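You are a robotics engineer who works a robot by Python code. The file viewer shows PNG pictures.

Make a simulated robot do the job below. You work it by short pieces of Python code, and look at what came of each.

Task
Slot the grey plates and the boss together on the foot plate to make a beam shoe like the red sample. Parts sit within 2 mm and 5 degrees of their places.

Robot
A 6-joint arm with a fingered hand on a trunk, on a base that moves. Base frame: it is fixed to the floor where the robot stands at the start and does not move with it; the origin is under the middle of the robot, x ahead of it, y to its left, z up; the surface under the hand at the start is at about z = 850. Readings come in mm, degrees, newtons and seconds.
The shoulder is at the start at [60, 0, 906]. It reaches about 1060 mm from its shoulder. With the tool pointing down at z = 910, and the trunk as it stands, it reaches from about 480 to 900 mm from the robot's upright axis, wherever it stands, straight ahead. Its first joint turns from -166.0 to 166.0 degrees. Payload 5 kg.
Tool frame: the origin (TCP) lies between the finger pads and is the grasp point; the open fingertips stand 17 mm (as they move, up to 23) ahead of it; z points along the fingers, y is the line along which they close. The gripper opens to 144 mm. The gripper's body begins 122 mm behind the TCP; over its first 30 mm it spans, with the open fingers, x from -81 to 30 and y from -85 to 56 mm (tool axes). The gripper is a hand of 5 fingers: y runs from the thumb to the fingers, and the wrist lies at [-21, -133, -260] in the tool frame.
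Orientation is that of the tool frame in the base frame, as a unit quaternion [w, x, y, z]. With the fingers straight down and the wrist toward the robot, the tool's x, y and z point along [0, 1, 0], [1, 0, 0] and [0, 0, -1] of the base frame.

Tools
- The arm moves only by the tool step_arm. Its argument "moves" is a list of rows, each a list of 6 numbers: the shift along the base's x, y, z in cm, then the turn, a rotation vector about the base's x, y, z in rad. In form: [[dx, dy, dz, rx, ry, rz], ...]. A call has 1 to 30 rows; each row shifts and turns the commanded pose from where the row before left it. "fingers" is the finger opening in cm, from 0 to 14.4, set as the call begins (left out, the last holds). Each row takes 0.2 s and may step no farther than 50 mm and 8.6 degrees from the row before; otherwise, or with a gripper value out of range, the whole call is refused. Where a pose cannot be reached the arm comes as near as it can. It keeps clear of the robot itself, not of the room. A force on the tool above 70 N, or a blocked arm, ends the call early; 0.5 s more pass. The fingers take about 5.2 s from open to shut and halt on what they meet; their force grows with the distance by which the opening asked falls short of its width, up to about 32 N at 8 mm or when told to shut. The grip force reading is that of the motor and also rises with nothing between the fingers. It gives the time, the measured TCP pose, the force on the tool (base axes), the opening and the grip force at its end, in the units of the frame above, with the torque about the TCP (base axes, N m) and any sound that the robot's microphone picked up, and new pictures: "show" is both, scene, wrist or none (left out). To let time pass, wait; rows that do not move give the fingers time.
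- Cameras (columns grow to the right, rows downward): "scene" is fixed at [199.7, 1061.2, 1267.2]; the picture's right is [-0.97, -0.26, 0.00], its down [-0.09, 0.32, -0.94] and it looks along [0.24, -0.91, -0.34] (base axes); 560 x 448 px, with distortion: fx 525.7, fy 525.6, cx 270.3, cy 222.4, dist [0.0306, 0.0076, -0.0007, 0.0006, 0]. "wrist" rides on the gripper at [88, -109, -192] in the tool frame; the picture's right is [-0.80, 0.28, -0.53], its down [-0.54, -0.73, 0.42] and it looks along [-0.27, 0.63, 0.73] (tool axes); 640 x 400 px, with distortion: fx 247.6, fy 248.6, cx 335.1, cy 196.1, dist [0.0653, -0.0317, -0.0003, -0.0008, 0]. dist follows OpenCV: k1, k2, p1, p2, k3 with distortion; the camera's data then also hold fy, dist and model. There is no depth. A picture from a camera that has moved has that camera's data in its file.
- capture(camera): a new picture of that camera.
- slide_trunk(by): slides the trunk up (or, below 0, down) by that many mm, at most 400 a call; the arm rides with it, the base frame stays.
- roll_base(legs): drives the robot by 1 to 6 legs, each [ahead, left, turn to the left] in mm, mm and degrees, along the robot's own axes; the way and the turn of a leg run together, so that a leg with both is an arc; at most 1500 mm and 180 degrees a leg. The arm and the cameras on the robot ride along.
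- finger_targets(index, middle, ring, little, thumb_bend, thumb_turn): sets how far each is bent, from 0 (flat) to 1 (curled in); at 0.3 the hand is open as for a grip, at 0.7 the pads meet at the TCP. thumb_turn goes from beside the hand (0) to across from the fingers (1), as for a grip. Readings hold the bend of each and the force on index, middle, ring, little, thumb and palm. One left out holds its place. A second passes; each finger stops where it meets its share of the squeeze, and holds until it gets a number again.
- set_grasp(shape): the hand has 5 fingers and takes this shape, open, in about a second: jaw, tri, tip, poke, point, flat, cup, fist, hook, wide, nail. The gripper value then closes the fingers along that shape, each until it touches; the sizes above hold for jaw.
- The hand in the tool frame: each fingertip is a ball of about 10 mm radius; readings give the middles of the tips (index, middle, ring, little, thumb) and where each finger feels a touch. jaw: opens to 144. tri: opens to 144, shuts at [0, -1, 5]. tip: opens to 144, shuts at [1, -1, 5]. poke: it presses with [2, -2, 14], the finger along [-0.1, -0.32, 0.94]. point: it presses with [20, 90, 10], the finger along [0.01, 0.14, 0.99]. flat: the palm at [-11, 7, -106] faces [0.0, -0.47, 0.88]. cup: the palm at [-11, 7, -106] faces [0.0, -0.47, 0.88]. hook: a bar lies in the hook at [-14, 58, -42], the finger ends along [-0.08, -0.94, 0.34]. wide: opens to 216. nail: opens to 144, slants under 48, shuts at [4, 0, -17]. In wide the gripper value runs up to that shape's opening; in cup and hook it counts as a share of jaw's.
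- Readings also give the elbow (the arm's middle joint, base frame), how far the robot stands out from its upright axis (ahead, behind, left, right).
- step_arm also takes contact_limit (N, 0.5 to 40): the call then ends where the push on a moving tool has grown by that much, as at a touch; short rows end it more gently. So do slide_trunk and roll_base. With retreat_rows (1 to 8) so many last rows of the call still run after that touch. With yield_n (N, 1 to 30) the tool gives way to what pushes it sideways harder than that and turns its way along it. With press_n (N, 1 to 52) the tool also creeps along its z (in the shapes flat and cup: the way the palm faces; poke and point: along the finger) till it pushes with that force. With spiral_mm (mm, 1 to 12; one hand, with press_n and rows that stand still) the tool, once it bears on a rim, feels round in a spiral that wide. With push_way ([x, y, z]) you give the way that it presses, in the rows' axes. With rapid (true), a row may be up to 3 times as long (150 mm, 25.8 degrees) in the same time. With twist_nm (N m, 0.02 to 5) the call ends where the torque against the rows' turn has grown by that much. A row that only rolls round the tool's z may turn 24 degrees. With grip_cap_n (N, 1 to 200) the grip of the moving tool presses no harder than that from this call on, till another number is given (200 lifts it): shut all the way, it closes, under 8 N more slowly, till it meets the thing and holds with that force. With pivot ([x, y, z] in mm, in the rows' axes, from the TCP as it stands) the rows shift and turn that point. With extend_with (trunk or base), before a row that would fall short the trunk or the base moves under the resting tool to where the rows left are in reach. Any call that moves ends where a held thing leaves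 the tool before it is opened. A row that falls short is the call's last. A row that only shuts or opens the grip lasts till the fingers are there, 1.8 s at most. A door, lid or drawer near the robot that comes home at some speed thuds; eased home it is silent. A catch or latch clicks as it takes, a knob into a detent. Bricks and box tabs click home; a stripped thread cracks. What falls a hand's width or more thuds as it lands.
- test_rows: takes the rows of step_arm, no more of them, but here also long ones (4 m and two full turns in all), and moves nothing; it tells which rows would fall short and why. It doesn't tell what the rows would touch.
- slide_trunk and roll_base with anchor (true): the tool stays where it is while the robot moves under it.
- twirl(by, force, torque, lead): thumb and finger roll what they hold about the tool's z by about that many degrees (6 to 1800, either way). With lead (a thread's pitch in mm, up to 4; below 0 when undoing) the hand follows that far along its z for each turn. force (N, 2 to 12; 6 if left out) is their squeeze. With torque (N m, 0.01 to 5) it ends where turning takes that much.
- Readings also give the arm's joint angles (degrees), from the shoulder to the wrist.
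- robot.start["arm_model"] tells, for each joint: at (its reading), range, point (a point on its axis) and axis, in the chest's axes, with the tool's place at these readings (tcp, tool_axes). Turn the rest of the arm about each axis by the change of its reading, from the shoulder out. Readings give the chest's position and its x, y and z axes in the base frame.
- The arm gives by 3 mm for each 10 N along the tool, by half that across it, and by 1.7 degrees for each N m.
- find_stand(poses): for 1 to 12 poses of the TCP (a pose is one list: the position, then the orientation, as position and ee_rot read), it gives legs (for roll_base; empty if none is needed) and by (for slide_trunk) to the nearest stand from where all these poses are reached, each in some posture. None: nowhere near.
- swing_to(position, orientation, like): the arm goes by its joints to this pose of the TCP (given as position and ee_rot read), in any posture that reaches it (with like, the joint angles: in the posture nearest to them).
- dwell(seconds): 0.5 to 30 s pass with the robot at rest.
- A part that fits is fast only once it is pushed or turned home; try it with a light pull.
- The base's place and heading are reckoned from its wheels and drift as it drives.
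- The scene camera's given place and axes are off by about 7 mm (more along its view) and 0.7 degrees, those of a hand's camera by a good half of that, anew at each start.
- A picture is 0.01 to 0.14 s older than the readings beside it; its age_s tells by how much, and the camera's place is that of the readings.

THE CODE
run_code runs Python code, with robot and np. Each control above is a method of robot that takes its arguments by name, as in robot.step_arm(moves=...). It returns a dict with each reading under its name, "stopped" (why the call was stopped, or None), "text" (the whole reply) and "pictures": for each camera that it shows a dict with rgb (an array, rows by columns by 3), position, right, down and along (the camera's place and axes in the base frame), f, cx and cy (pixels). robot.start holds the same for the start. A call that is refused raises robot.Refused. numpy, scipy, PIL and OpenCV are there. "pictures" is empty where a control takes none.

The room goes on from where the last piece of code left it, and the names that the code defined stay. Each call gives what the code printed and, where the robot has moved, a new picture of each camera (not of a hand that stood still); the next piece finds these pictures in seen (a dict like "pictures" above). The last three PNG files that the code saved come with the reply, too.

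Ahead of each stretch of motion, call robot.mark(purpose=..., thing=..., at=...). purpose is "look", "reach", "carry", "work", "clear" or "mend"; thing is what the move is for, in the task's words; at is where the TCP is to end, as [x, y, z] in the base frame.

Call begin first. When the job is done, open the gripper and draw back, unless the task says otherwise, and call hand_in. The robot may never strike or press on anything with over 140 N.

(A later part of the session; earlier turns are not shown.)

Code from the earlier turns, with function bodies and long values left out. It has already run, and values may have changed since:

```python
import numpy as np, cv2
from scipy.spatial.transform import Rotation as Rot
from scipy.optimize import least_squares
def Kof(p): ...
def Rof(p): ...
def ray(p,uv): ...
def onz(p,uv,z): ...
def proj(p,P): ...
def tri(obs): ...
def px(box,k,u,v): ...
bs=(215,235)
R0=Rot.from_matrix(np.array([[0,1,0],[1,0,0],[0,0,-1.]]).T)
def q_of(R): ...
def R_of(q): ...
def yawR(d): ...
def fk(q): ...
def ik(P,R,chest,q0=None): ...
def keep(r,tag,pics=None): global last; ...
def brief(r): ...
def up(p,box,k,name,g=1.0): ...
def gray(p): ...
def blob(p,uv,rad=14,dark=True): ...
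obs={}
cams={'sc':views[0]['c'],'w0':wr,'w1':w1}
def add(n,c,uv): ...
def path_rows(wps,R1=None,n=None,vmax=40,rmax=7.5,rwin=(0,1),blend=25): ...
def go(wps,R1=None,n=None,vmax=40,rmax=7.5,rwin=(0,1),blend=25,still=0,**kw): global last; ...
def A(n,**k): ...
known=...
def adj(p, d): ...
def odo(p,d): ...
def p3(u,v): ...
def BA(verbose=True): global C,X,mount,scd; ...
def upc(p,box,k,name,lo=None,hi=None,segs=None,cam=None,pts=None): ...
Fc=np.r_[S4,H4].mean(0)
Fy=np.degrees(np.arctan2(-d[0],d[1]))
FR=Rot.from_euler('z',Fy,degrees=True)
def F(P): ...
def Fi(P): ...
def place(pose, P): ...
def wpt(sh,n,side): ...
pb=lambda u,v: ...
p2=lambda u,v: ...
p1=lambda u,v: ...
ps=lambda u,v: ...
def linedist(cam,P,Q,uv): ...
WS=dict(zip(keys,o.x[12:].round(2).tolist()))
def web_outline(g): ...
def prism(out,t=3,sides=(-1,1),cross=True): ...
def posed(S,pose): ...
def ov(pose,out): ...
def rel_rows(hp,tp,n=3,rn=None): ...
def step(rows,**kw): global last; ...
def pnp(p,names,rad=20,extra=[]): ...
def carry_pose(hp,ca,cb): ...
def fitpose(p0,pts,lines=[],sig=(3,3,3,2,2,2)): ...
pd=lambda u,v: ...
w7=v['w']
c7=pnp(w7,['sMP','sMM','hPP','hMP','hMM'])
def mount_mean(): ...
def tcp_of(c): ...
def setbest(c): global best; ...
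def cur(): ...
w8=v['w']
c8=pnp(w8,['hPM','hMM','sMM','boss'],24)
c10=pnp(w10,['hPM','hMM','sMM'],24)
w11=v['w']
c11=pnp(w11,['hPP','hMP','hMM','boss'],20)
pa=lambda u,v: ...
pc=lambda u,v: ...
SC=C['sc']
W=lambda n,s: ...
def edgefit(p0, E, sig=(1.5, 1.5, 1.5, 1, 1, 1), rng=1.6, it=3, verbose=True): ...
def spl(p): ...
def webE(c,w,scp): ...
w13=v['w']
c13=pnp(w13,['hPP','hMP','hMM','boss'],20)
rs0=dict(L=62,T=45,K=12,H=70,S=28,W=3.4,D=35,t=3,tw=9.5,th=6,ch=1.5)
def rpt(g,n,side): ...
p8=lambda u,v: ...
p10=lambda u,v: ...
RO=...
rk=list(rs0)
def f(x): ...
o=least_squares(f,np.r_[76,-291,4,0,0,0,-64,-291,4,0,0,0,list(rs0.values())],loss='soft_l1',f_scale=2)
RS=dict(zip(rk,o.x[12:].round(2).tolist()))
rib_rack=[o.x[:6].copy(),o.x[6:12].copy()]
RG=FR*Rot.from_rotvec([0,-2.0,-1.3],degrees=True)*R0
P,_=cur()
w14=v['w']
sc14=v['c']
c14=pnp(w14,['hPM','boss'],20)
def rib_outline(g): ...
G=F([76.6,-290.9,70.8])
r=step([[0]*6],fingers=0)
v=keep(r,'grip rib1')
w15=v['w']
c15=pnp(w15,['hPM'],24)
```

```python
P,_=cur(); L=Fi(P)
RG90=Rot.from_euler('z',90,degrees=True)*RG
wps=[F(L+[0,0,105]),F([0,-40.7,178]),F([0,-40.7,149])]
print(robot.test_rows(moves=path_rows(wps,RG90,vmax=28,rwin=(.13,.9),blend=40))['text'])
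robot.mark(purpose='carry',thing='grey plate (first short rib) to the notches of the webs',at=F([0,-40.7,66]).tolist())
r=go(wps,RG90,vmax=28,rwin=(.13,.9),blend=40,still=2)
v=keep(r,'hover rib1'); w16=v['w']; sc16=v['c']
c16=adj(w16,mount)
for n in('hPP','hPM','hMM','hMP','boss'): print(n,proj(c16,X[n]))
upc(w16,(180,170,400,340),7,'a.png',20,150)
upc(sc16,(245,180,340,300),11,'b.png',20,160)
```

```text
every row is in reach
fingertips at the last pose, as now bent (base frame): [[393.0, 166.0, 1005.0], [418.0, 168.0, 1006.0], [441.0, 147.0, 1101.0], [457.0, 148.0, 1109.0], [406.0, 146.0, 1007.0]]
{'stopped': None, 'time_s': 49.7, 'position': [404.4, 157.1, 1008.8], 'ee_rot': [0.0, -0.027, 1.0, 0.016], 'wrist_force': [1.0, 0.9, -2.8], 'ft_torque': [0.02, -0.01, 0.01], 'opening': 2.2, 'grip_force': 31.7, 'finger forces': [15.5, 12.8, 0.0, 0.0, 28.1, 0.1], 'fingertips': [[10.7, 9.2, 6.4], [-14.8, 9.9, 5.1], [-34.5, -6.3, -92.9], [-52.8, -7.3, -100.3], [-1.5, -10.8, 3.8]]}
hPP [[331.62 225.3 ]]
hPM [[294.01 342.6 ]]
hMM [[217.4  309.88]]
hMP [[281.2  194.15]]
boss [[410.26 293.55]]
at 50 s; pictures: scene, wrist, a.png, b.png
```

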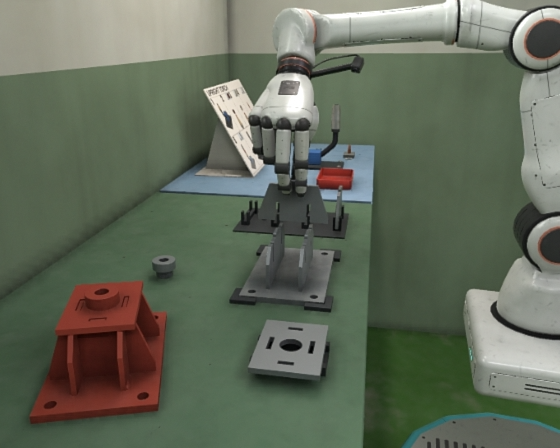

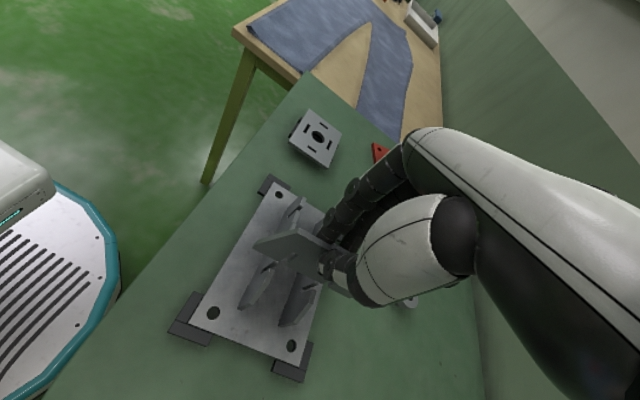

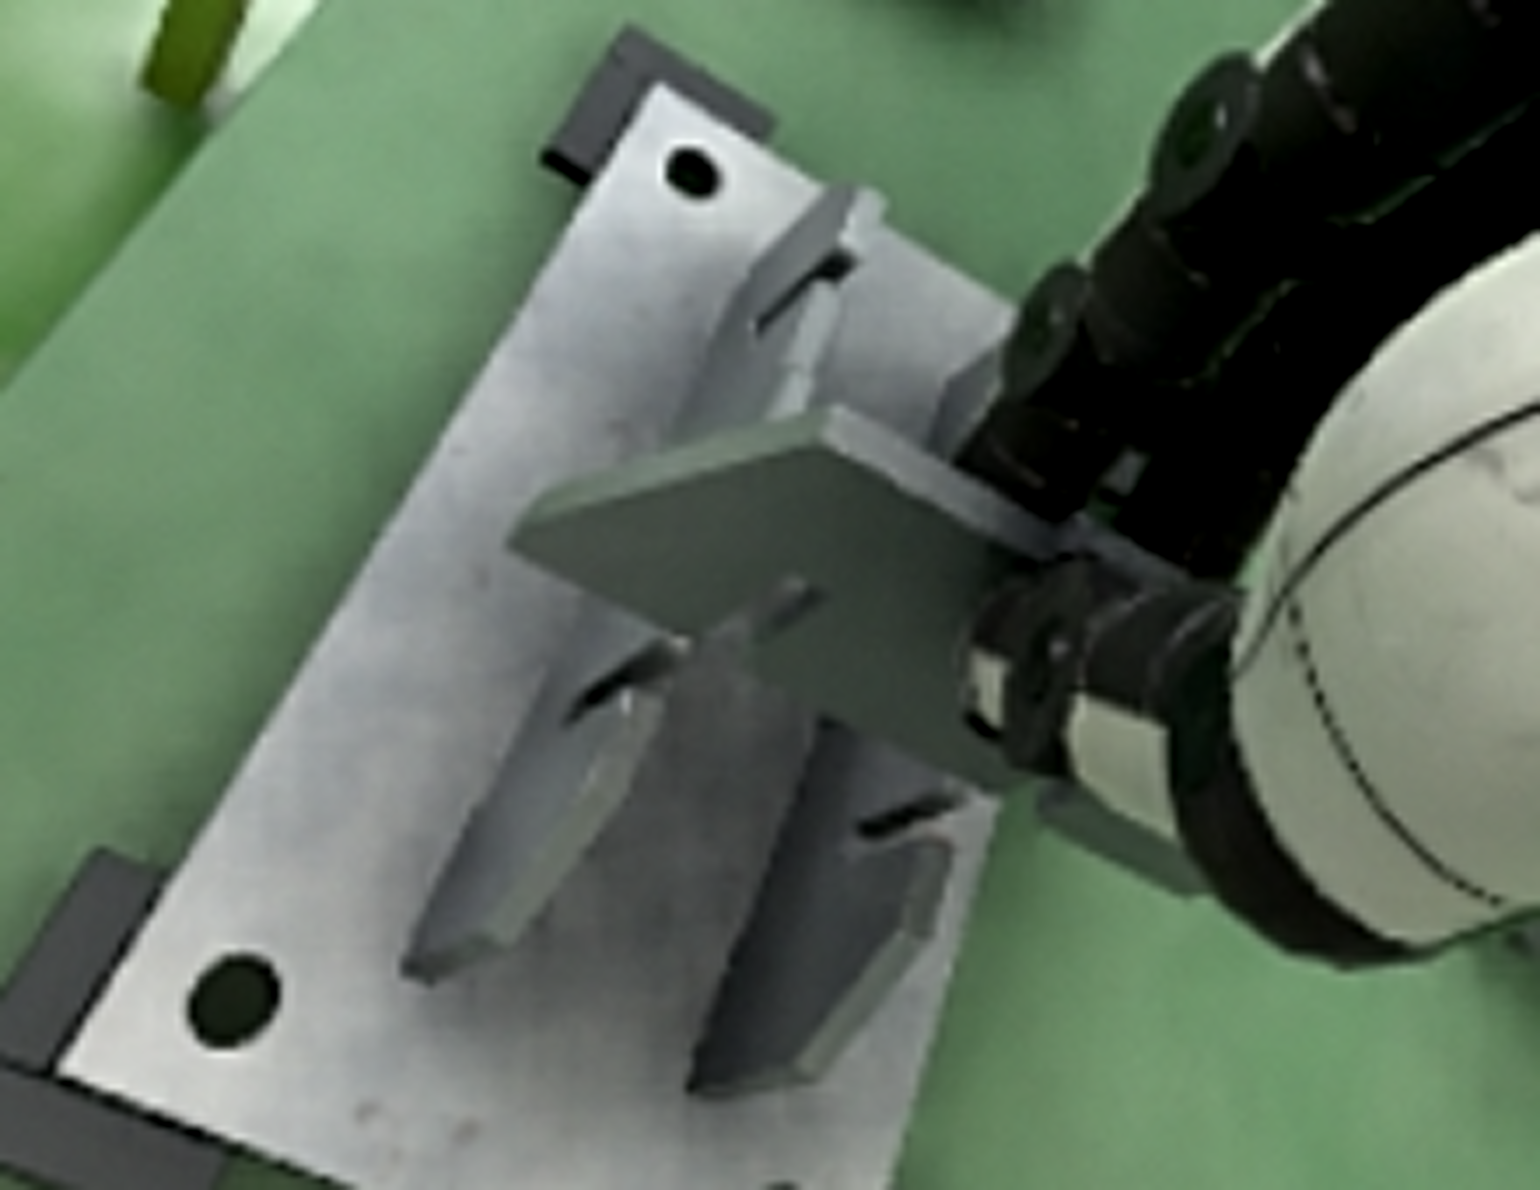

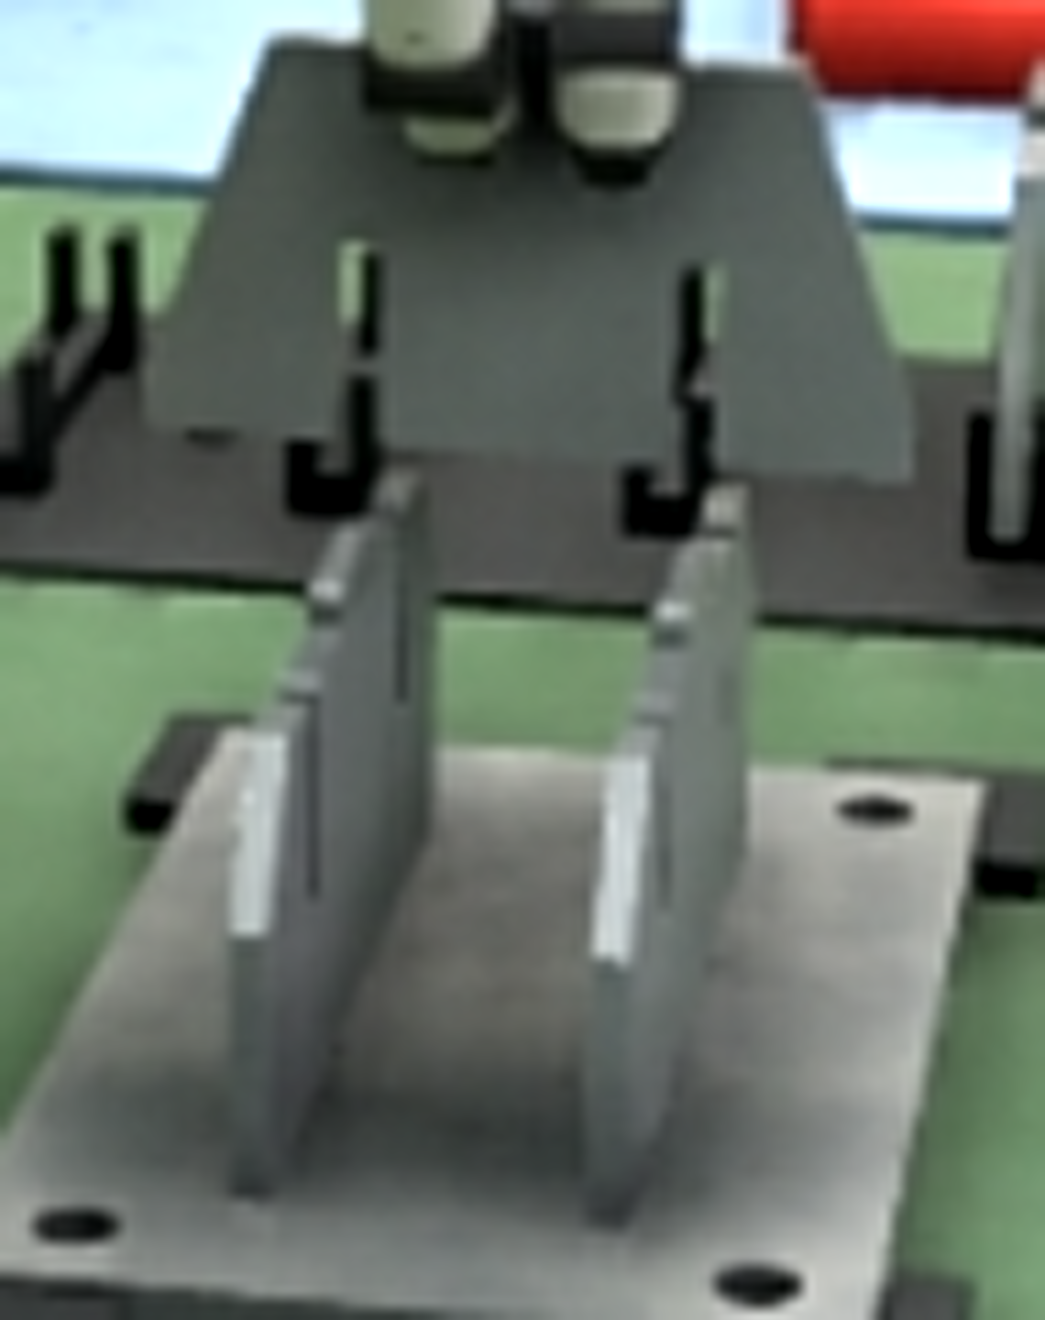

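```python
Xold=dict(X); mount_old=mount.copy(); Fc_old=Fc.copy()
for k,w,c,ns in [('w7',w7,c7,['sMP','sMM','hPP','hMP','hMM','boss']),('w8',w8,c8,['hPM','hMM','sMM','boss']),('w11',w11,c11,['hPP','hMP','hMM','boss']),('w13',w13,c13,['hPP','hMP','hMM','boss']),('w14',w14,c14,['hPM','boss'])]:
    cams[k]=w
    for n in ns: add(n,k,blob(w,proj(c,X[n])[0],22 if n!='boss' else 9 if k not in('w14','w8') else 13))
cams['w16']=w16
for n,u in {'hMM':(213,313),'hPM':(291,346),'hMP':(278,194)}.items(): add(n,'w16',blob(w16,u,12))
for n,a in {'tP':(386,755),'tM':(677,787),'tR':(563,657),'tL':(495,896)}.items(): add(n+'__','sc',px(bs,7,*a))
upc(w16,(280,100,350,175),14,'a.png',20,170)
upc(w11,(0,60,160,230),7,'b.png',10,150)
upc(sc16,(243,312,337,385),14,'c.png',10,150)
```

```text
at 50 s; pictures: a.png, b.png, c.png
```

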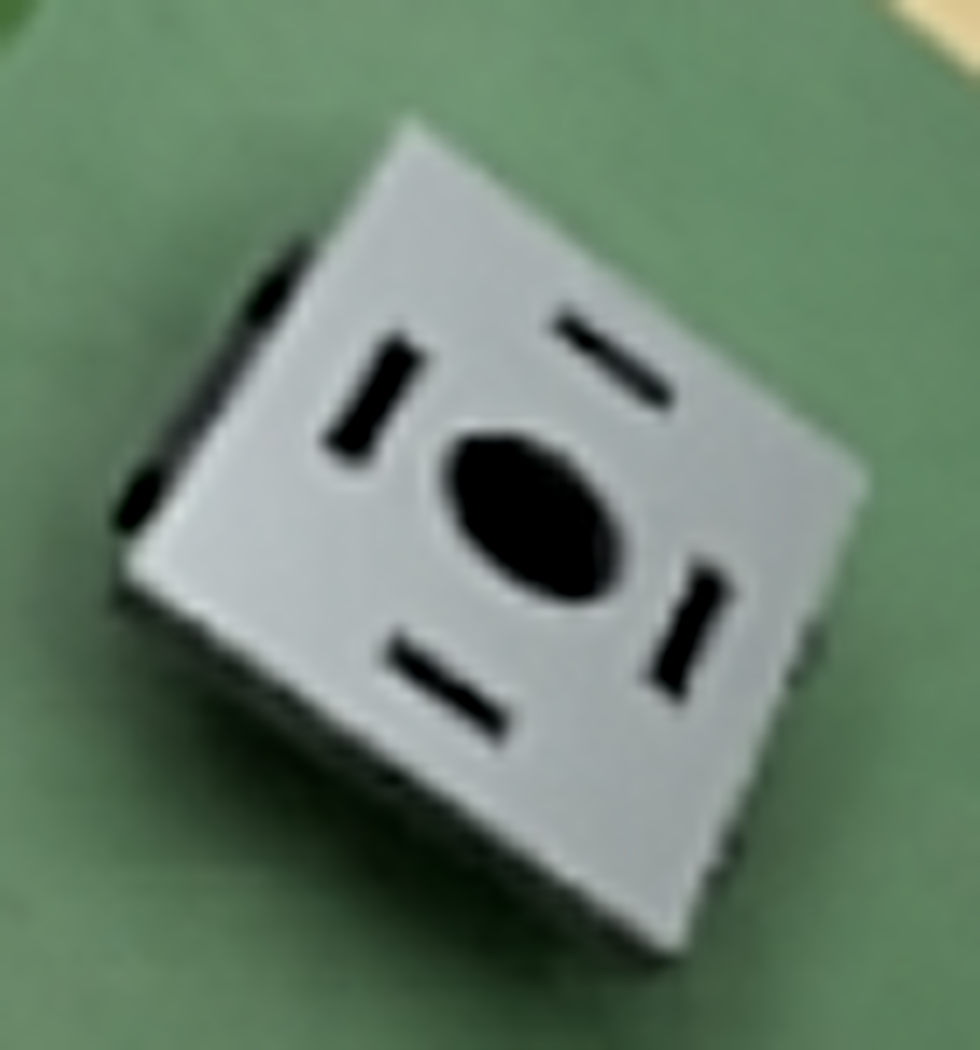

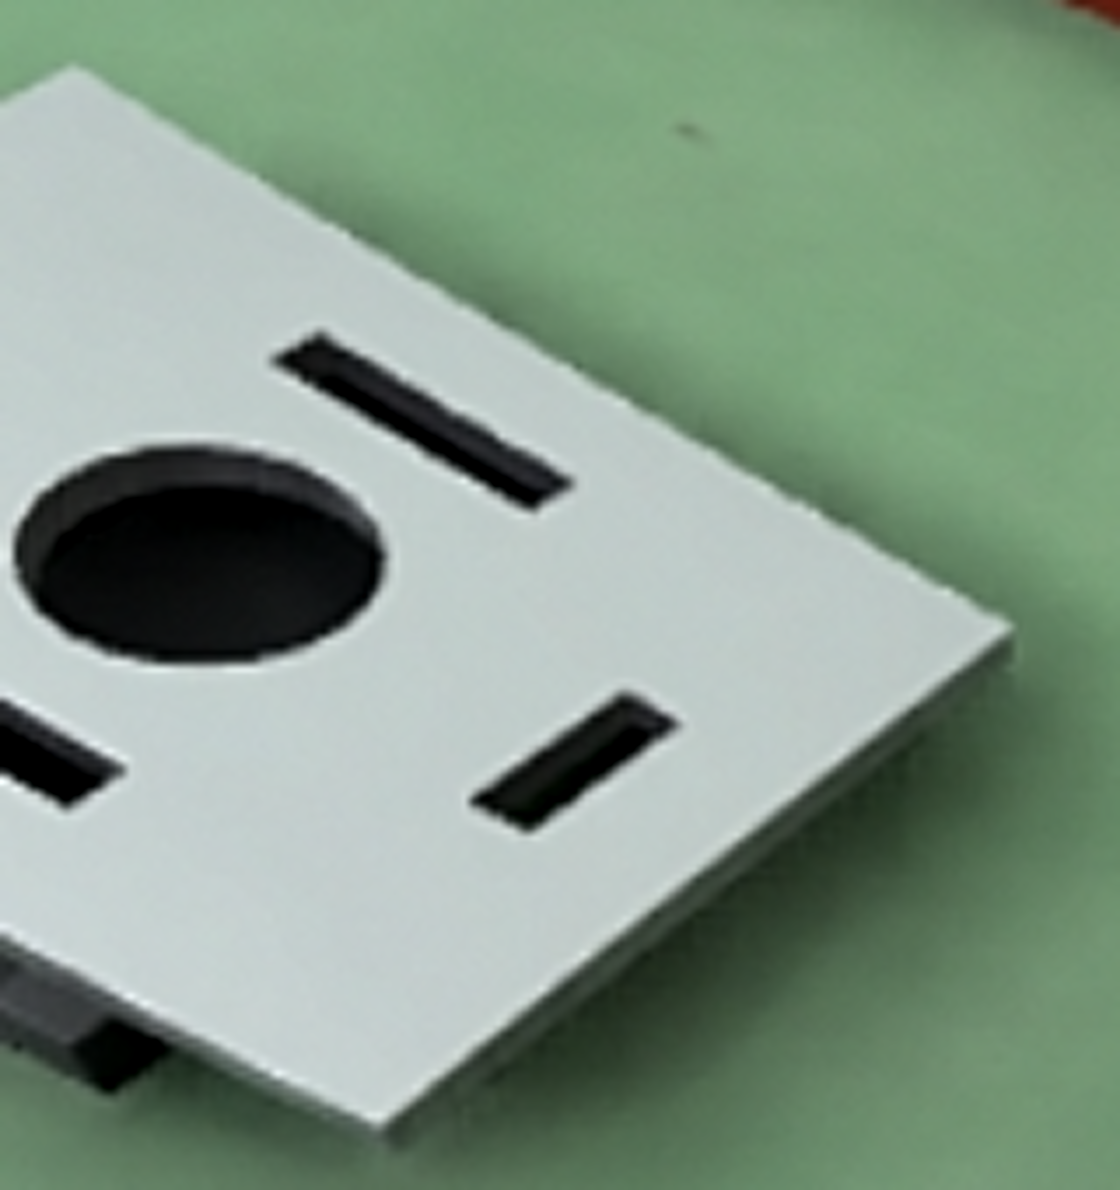

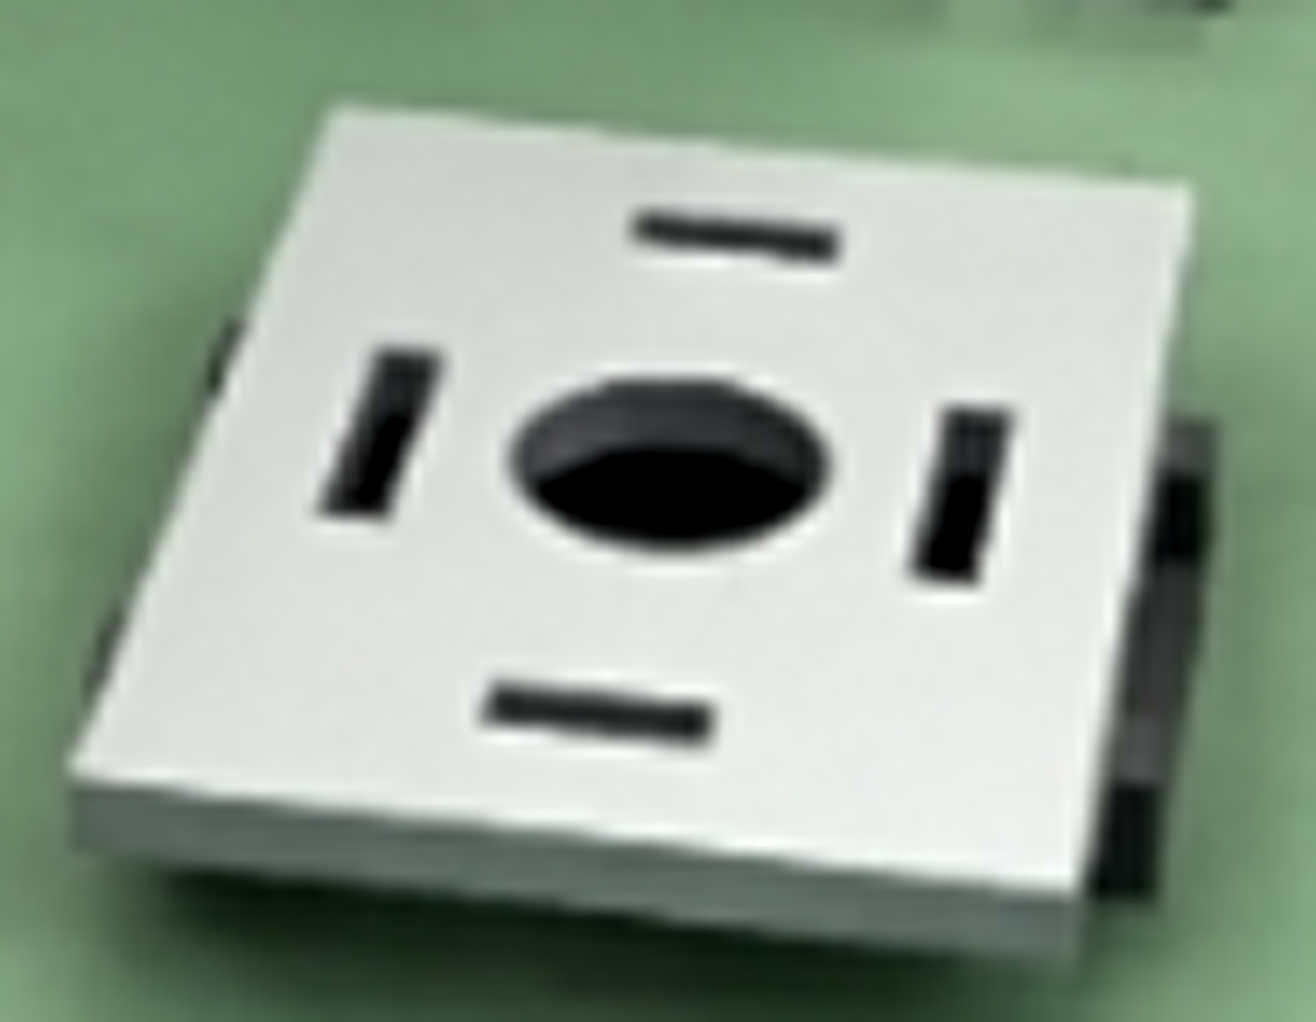

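```python
qa=lambda u,v:px((280,100),14,u,v); qb=lambda u,v:px((0,60),7,u,v); qc=lambda u,v:px((243,312),14,u,v)
for n in list(obs):
    if n.endswith('__'): del obs[n]
A('tP',w16=qa(688,631),sc=qc(381,434),w11=qb(425,421));A('tM',w16=qa(374,400),sc=qc(962,495));A('tR',w16=qa(447,688),sc=qc(734,237),w11=qb(576,761));A('tL',w16=qa(612,358),sc=qc(598,713))
A('CPM',w16=qa(679,957),sc=qc(335,101),w11=qb(1018,627));A('CMM',w16=qa(122,573),sc=qc(1196,185),w11=qb(381,1129));A('CPP',w16=qa(873,470),sc=qc(63,776),w11=qb(75,63));A('CMP',w16=qa(408,110),sc=qc(1080,897))
for n in list(obs):
    if n[0] in 'WR': del obs[n]
import time; t=time.time(); BA(True); print(time.time()-t)
for c,P,uv,sg in known: print(c,proj(C[c],P)[0]-uv)
```

```text
mount [-1.07 -0.97  1.11  0.22  0.12 -0.05] [0.77 0.82 1.06 0.1  0.08 0.08] scene [-1.81 -0.54 14.17  0.11 -0.59 -0.21] odo [ 2.25 -0.25 -0.05] cost 43.671941780441124
{'w0': array([ 0.27, -0.25, -0.27, -0.  , -0.02,  0.01]), 'w1': array([ 0.47, -0.21, -0.07,  0.02, -0.02, -0.06]), 'w2': array([ 0.02, -0.2 ,  1.06,  0.01,  0.09, -0.03]), 'w3': array([-1.66,  0.23, -0.52, -0.  , -0.06,  0.01]), 'w5': array([-0.06, -0.17, -0.96,  0.09, -0.04, -0.02]), 'w7': array([-0.  ,  0.37,  0.4 ,  0.04, -0.04,  0.02]), 'w8': array([ 0.32,  0.12,  0.5 , -0.  ,  0.06,  0.03]), 'w11': array([-0.04, -0.17, -0.6 , -0.04, -0.  , -0.02]), 'w13': array([ 0.1 ,  0.14,  0.03,  0.01, -0.02, -0.01]), 'w14': array([-0.45, -0.04, -0.4 , -0.01, -0.04,  0.02]), 'w16': array([ 0.44,  0.08,  1.15, -0.09,  0.15,  0.05])}
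sPP [425.67 259.74 859.81] {'sc': [0.0, 0.0], 'w0': [-0.0, 0.0], 'w1': [0.0, -0.0]}
sPM [435.43 134.12 859.8 ] {'sc': [0.0, 0.1], 'w0': [-0.0, -0.0], 'w1': [-0.0, -0.1], 'w5': [0.0, 0.0]}
sMM [379.54 129.66 859.86] {'sc': [0.0, 0.1], 'w0': [-0.0, 0.0], 'w1': [0.0, -0.0], 'w5': [0.0, -0.0], 'w7': [-0.1, 0.0], 'w8': [0.0, 0.0]}
sMP [369.75 255.57 859.77] {'sc': [-0.1, 0.0], 'w1': [-0.1, -0.1], 'w5': [-0.0, 0.0], 'w7': [0.1, 0.0]}
hPP [447.05 291.55 859.78] {'sc': [0.1, -0.0], 'w1': [-0.0, 0.1], 'w5': [0.1, -0.1], 'w7': [0.0, -0.0], 'w11': [-0.0, 0.0], 'w13': [-0.0, -0.0]}
hPM [461.63 106.13 859.79] {'sc': [0.0, -0.1], 'w0': [0.0, 0.0], 'w1': [0.0, 0.1], 'w2': [0.0, -0.0], 'w8': [-0.0, 0.0], 'w14': [-0.0, -0.0], 'w16': [0.1, -0.1]}
hMM [357.83  97.97 859.79] {'sc': [0.1, -0.1], 'w1': [0.1, -0.1], 'w5': [-0.0, -0.1], 'w7': [0.0, -0.0], 'w8': [-0.0, -0.0], 'w11': [-0.0, 0.1], 'w13': [-0.0, 0.0], 'w16': [-0.1, 0.0]}
hMP [343.36 283.31 859.8 ] {'sc': [-0.0, 0.0], 'w1': [-0.0, 0.0], 'w5': [-0.0, 0.0], 'w7': [-0.1, 0.0], 'w11': [0.1, -0.2], 'w13': [0.1, 0.0], 'w16': [-0.1, 0.0]}
w1tab [570.22 -82.83 938.17] {'w2': [0.4, 0.0], 'w1': [-0.7, 0.1], 'w0': [-0.3, 0.3], 'sc': [-0.5, -0.4]}
w1sh [565.61 -29.44 933.57] {'w2': [0.2, 0.2], 'w1': [0.0, -0.0], 'w0': [0.1, -0.0], 'w3': [-0.3, -0.2]}
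w1sh2 [567.92 -56.67 933.14] {'w2': [-0.0, -0.1], 'w1': [-0.1, -0.2], 'w0': [0.4, 0.0], 'w3': [-0.1, 0.2]}
r1tab [500.33 -88.89 939.06] {'w2': [-0.4, -0.0], 'w1': [0.1, 0.5], 'sc': [-0.4, -0.0], 'w3': [0.2, -0.0]}
r1sh [497.58 -61.41 934.3 ] {'w2': [0.2, -0.0], 'w1': [0.1, -0.1], 'w3': [-0.2, 0.0]}
r1sh2 [ 501.47 -115.11  936.43] {'w2': [0.2, -0.5], 'w3': [-0.1, 0.3]}
r1c [496.64 -44.81 933.7 ] {'w2': [-0.2, 0.1], 'w1': [0.2, 0.1], 'w0': [-0.2, -0.1], 'sc': [0.3, 0.1], 'w3': [0.2, -0.1]}
w1c [564.51 -21.7  934.55] {'w2': [-0.0, 0.3], 'w1': [0.1, -0.1], 'w0': [0.1, -0.0], 'sc': [-0.1, -0.0], 'w3': [-0.1, -0.1]}
w1knee [563.27  -3.49 908.2 ] {'w2': [-0.0, -0.3], 'w1': [0.3, -0.1], 'sc': [0.0, 0.1], 'w3': [-0.1, 0.2]}
w2knee [424.28 -14.3  909.19] {'w2': [-0.1, 0.6], 'w1': [0.0, -0.3], 'sc': [-0.7, 0.3], 'w0': [0.1, -0.5]}
w2sh [426.02 -40.07 933.54] {'w1': [0.1, 0.0], 'w0': [-0.1, -0.0]}
w2sh2 [428.34 -68.04 932.35] {'w1': [-0.1, -0.0], 'w0': [0.0, 0.0]}
bolt [534.99 -86.16 856.94] {'w2': [-0.2, 0.1], 'w0': [0.2, 0.1], 'sc': [0.3, 0.1], 'w3': [0.1, -0.3]}
rackc [583.05   2.82 852.66] {'w2': [-0.1, -0.1], 'w1': [-0.1, 0.2], 'w0': [-0.0, 0.2], 'sc': [-0.1, -0.0], 'w3': [0.1, -0.1]}
rackc2 [334.29 -16.79 853.73] {'w1': [-0.0, 0.0], 'sc': [-0.1, -0.0]}
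boss [625.65 254.59 880.82] {'w2': [-0.0, 0.2], 'w1': [0.1, 0.0], 'w0': [0.1, 0.1], 'sc': [0.1, -0.0], 'w5': [-0.1, -0.2], 'w7': [-0.0, 0.0], 'w8': [0.0, -0.3], 'w11': [0.1, 0.1], 'w13': [-0.2, -0.1], 'w14': [0.1, 0.0]}
tP [370.69 452.97 871.44] {'w16': [0.1, 0.0], 'sc': [-0.1, -0.1], 'w11': [-0.1, 0.1]}
tM [314.4  448.29 871.36] {'w16': [-0.1, -0.0], 'sc': [-0.0, -0.0]}
tR [345.61 408.8  871.64] {'w16': [-0.0, 0.1], 'sc': [0.1, 0.0], 'w11': [0.0, -0.0]}
tL [339.04 492.64 871.76] {'w16': [0.1, 0.0], 'sc': [0.1, 0.0]}
CPM [392.19 393.95 872.07] {'w16': [-0.2, 0.1], 'sc': [-0.1, -0.1], 'w11': [-0.1, -0.0]}
CMM [302.22 386.89 871.97] {'w16': [-0.1, -0.2], 'sc': [-0.0, 0.1], 'w11': [0.1, -0.0]}
CPP [382.97 514.33 871.43] {'w16': [-0.1, 0.2], 'sc': [0.1, 0.0], 'w11': [0.0, -0.1]}
CMP [292.23 507.72 871.62] {'w16': [-0.2, -0.1], 'sc': [-0.1, -0.0]}
4.972770929336548
w2 [-1.28 -0.81]
w2 [-0.83 -0.41]
sc [ 0.62 -0.71]
sc [-0.12 -0.24]
at 50 s; pictures: none, as the robot has not moved
```

```python
def setframe():
    global Fc,Fy,FR,SC
    S4=np.array([X[n] for n in('sPP','sPM','sMM','sMP')]); H4=np.array([X[n] for n in('hPP','hPM','hMM','hMP')])
    Fc=np.r_[S4,H4].mean(0); d=(S4[0]-S4[1]+S4[3]-S4[2]+H4[0]-H4[1]+H4[3]-H4[2]); Fy=np.degrees(np.arctan2(-d[0],d[1])); FR=Rot.from_euler('z',Fy,degrees=True); SC=C['sc']; print(Fc,Fy)
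setframe(); c16=C['w16']; setbest(c16)
for n in('tP','tM','tR','tL','CPM','CMM','CPP','CMP','sPP','sPM','sMM','sMP'): print(n,Fi(X[n]))
Z90=Rot.from_euler('z',90,degrees=True)
def ovr(pose,out): return [((255,0,0),posed([(Z90.apply(a),Z90.apply(b)) for a,b in prism(out,sides=(-1,),cross=False)],pose)),((0,255,255),posed([(Z90.apply(a),Z90.apply(b)) for a,b in prism(out,sides=(1,),cross=False)],pose))]
upc(w16,(240,215,360,310),12,'a.png',20,130)
upc(sc16,(250,178,335,240),16,'b.png',20,130)
WS2=dict(WS); WS2.update(L=80,T=61.7,S=42,W=3.3,H=70,D=35,t=3,tw=15,th=6)
upc(w16,(225,185,345,335),9,'c.png',20,130,ov(np.array([-28.03,0,0,0,0,0]),web_outline(WS2))+ov(np.array([28.03,0,0,0,0,0]),web_outline(WS2)),c16)
```

```text
[402.53 194.76 859.8 ] 4.4653856084166454
tcp by camera [ 404.18  157.39 1010.23] read [404.4, 157.1, 1008.8]
tP [-11.64 259.91  11.64]
tM [-68.13 259.63  11.56]
tR [-40.08 217.82  11.84]
tL [-40.11 301.92  11.95]
CPM [  5.19 199.39  12.27]
CMM [-85.05 199.36  12.17]
CPP [  5.37 320.12  11.63]
CMP [-85.6  320.6   11.82]
sPP [28.13 62.99  0.01]
sPM [ 28.07 -63.02   0.  ]
sMM [-27.99 -63.11   0.06]
sMP [-27.95  63.18  -0.03]
at 50 s; pictures: a.png, b.png, c.png
```

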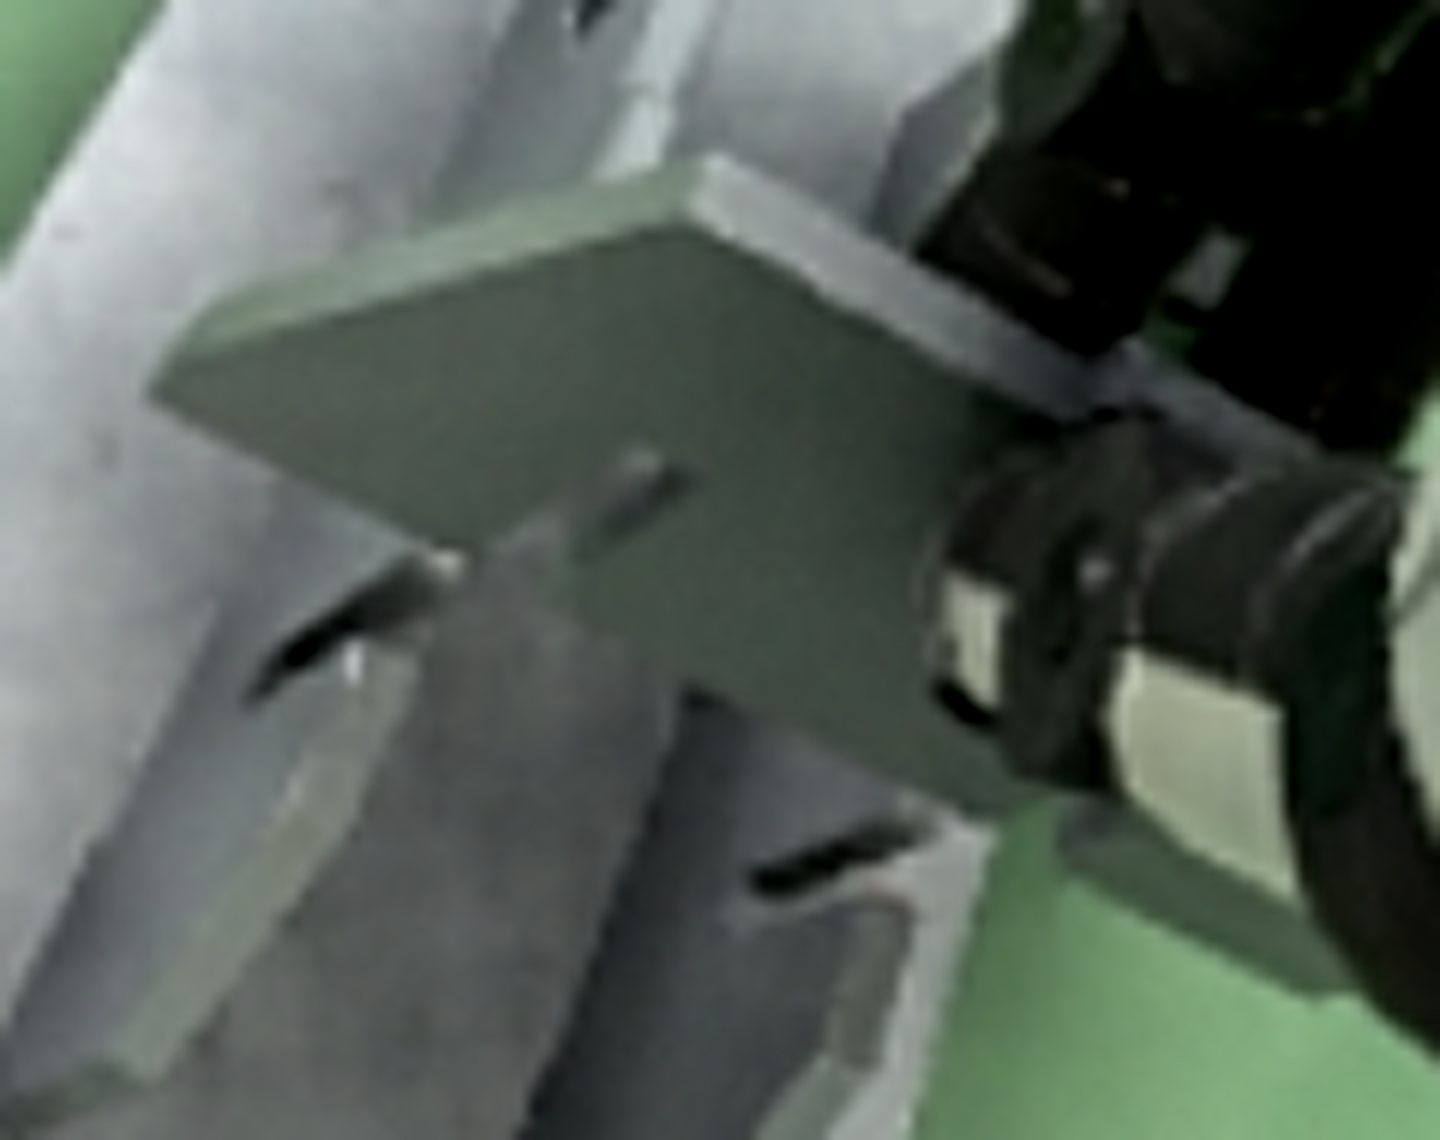

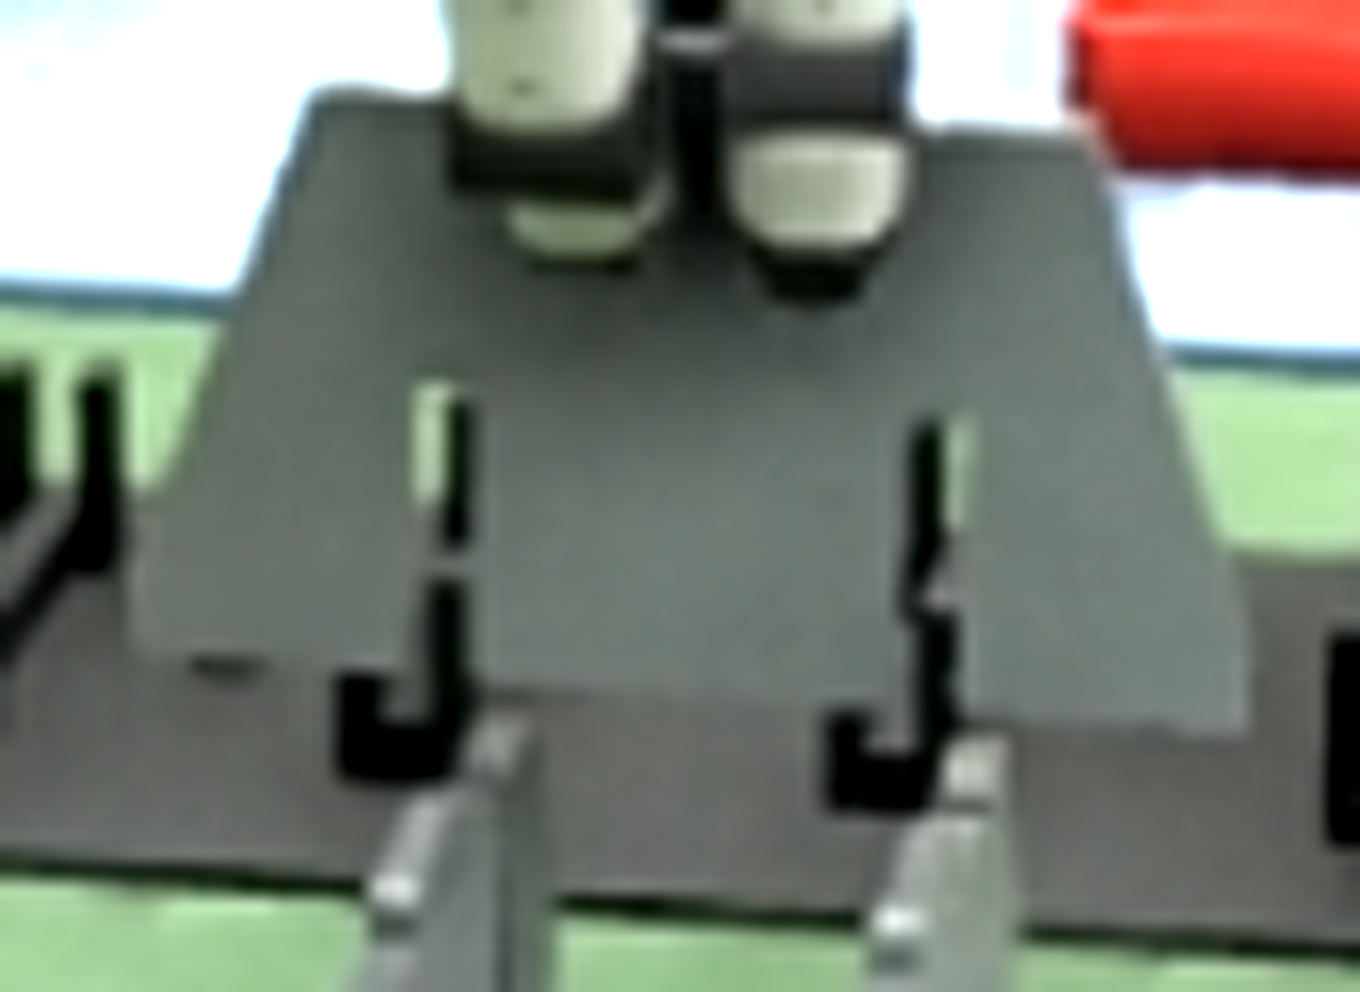

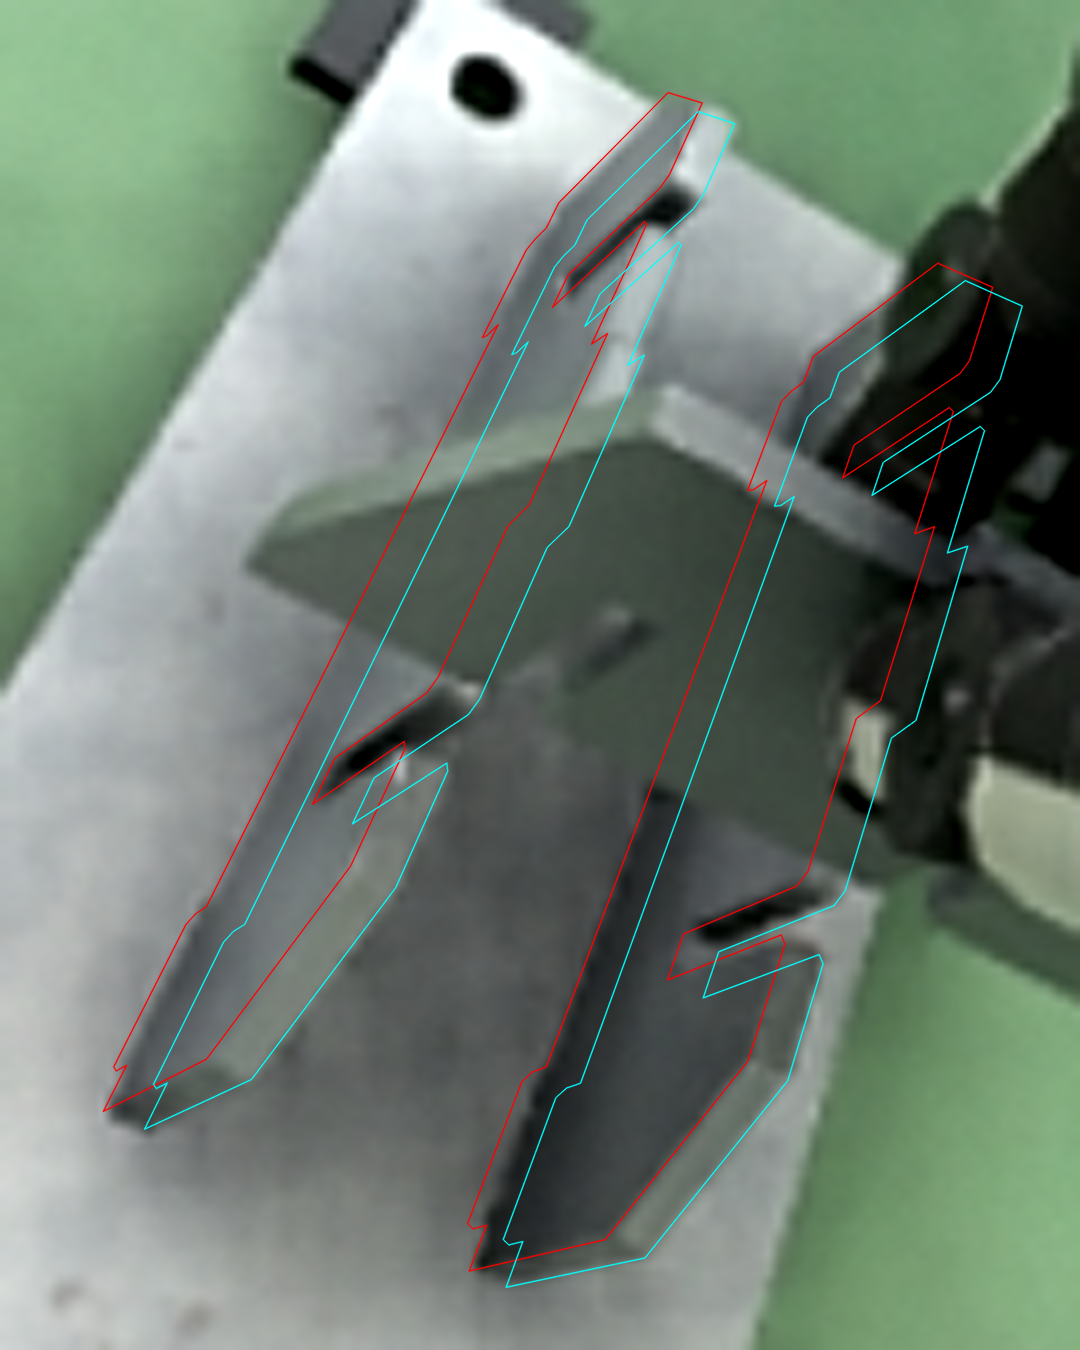

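```python
pa=lambda u,v:px((240,215),12,u,v); pb=lambda u,v:px((250,178),16,u,v)
RO2=[(c16,'top',-1,pa(682,222)),(c16,'top',1,pa(710,152)),(c16,'knee',-1,pa(185,362)),(c16,'bot',-1,pa(143,397)),(c16,'seo',-1,pa(640,445)),(c16,'sei',-1,pa(700,480)),(c16,'-bot',-1,pa(1310,1000)),
(SC,'-top',1,pb(312,92)),(SC,'top',1,pb(1087,138)),(SC,'knee',1,pb(1248,612)),(SC,'bot',1,pb(1247,735)),(SC,'-bot',1,pb(135,650)),(SC,'-knee',1,pb(140,535)),(SC,'-seo',1,pb(413,382)),(SC,'seo',1,pb(972,415))]
def f(x):
    sh=dict(zip(rk,x[6:])); r=[(x[6:]-list(rs0.values()))/np.array([4,3,6,.3,.1,.4,.5,.1,2,1,1])]
    for c,n,sd,uv in RO2: r.append((proj(c,place(x[:6],Z90.apply(rpt(sh,n,sd))))[0]-uv)/.4)
    return np.concatenate(r)
o=least_squares(f,np.r_[0,-42,84,0,0,0,list(rs0.values())],loss='soft_l1',f_scale=2); sd=np.sqrt(np.diag(np.linalg.inv(o.jac.T@o.jac)))
RS=dict(zip(rk,o.x[6:].round(2).tolist())); print(RS,o.x[:6],sd[:6],o.cost); rp1=o.x[:6].copy()
print([(n,(proj(c,place(rp1,Z90.apply(rpt(RS,n,sd))))[0]-uv).round(1).tolist()) for c,n,sd,uv in RO2])
B=lambda n,s:Z90.apply(rpt(RS,n,s))
def ribE(c,w,scp):
    w=spl(w);scp=spl(scp)
    return [(c,w,B('knee',-1),B('top',-1),.1,.9,.3),(c,w,B('knee',1),B('top',1),.1,.9,.3),(c,w,B('top',-1),B('tf',-1),.15,.85,.3),(c,w,B('top',1),B('tf',1),.5,.85,.3),
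    (c,w,B('bot',-1),B('smo',-1),.1,.8,.3),(c,w,B('smi',-1),B('-smi',-1),.45,.9,.3),(c,w,B('-bot',-1),B('-smo',-1),.1,.8,.3),(c,w,B('bot',-1),B('knee',1),.1,.9,.4),
    (SC,scp,B('knee',1),B('top',1),.15,.85,.25),(SC,scp,B('-knee',1),B('-top',1),.15,.9,.25),(SC,scp,B('top',1),B('tf',1),.1,.45,.25),(SC,scp,B('-top',1),B('-tf',1),.1,.4,.25),
    (SC,scp,B('bot',1),B('smo',1),.1,.8,.25),(SC,scp,B('smi',1),B('-smi',1),.2,.9,.25),(SC,scp,B('bot',1),B('knee',1),.1,.9,.25)]
e1,M=edgefit(rp1,ribE(c16,w16,sc16))
P,_=cur(); print(Rot.from_rotvec(e1[3:],degrees=True).inv().apply(Fi(P)-e1[:3]))
upc(w16,(240,215,360,310),12,'a.png',20,130,ovr(e1,rib_outline(RS)),c16,pts=[m[2] for m in M if m[0] is c16])
upc(sc16,(250,178,335,240),16,'b.png',20,130,ovr(e1,rib_outline(RS)),SC,pts=[m[2] for m in M if m[0] is SC])
```

```text
{'L': 64.0, 'T': 44.27, 'K': 13.97, 'H': 69.68, 'S': 28.04, 'W': 3.23, 'D': 35.38, 't': 3.01, 'tw': 9.5, 'th': 6.0, 'ch': 1.5} [  3.68 -38.77  83.56  -0.63  -0.8    0.56] [0.21 0.32 0.33 0.44 0.22 0.28] 11.355963762351251
[('top', [0.2, -0.1]), ('top', [0.1, 0.1]), ('knee', [0.4, -1.0]), ('bot', [-0.4, 0.6]), ('seo', [-0.2, 0.2]), ('sei', [0.4, 0.3]), ('-bot', [0.2, -0.1]), ('-top', [0.1, -0.4]), ('top', [0.6, -0.3]), ('knee', [0.1, 0.4]), ('bot', [-0.2, -0.0]), ('-bot', [0.3, 0.2]), ('-knee', [-0.0, 0.3]), ('-seo', [0.6, 0.0]), ('seo', [-0.2, 0.3])]
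edgefit [  3.92 -38.77  83.53  -0.93  -0.65   0.27] sd [0.19 0.14 0.17 0.15 0.24 0.16] 39 rms 0.57
[-4.42  0.33 66.97]
at 50 s; pictures: a.png, b.png
```

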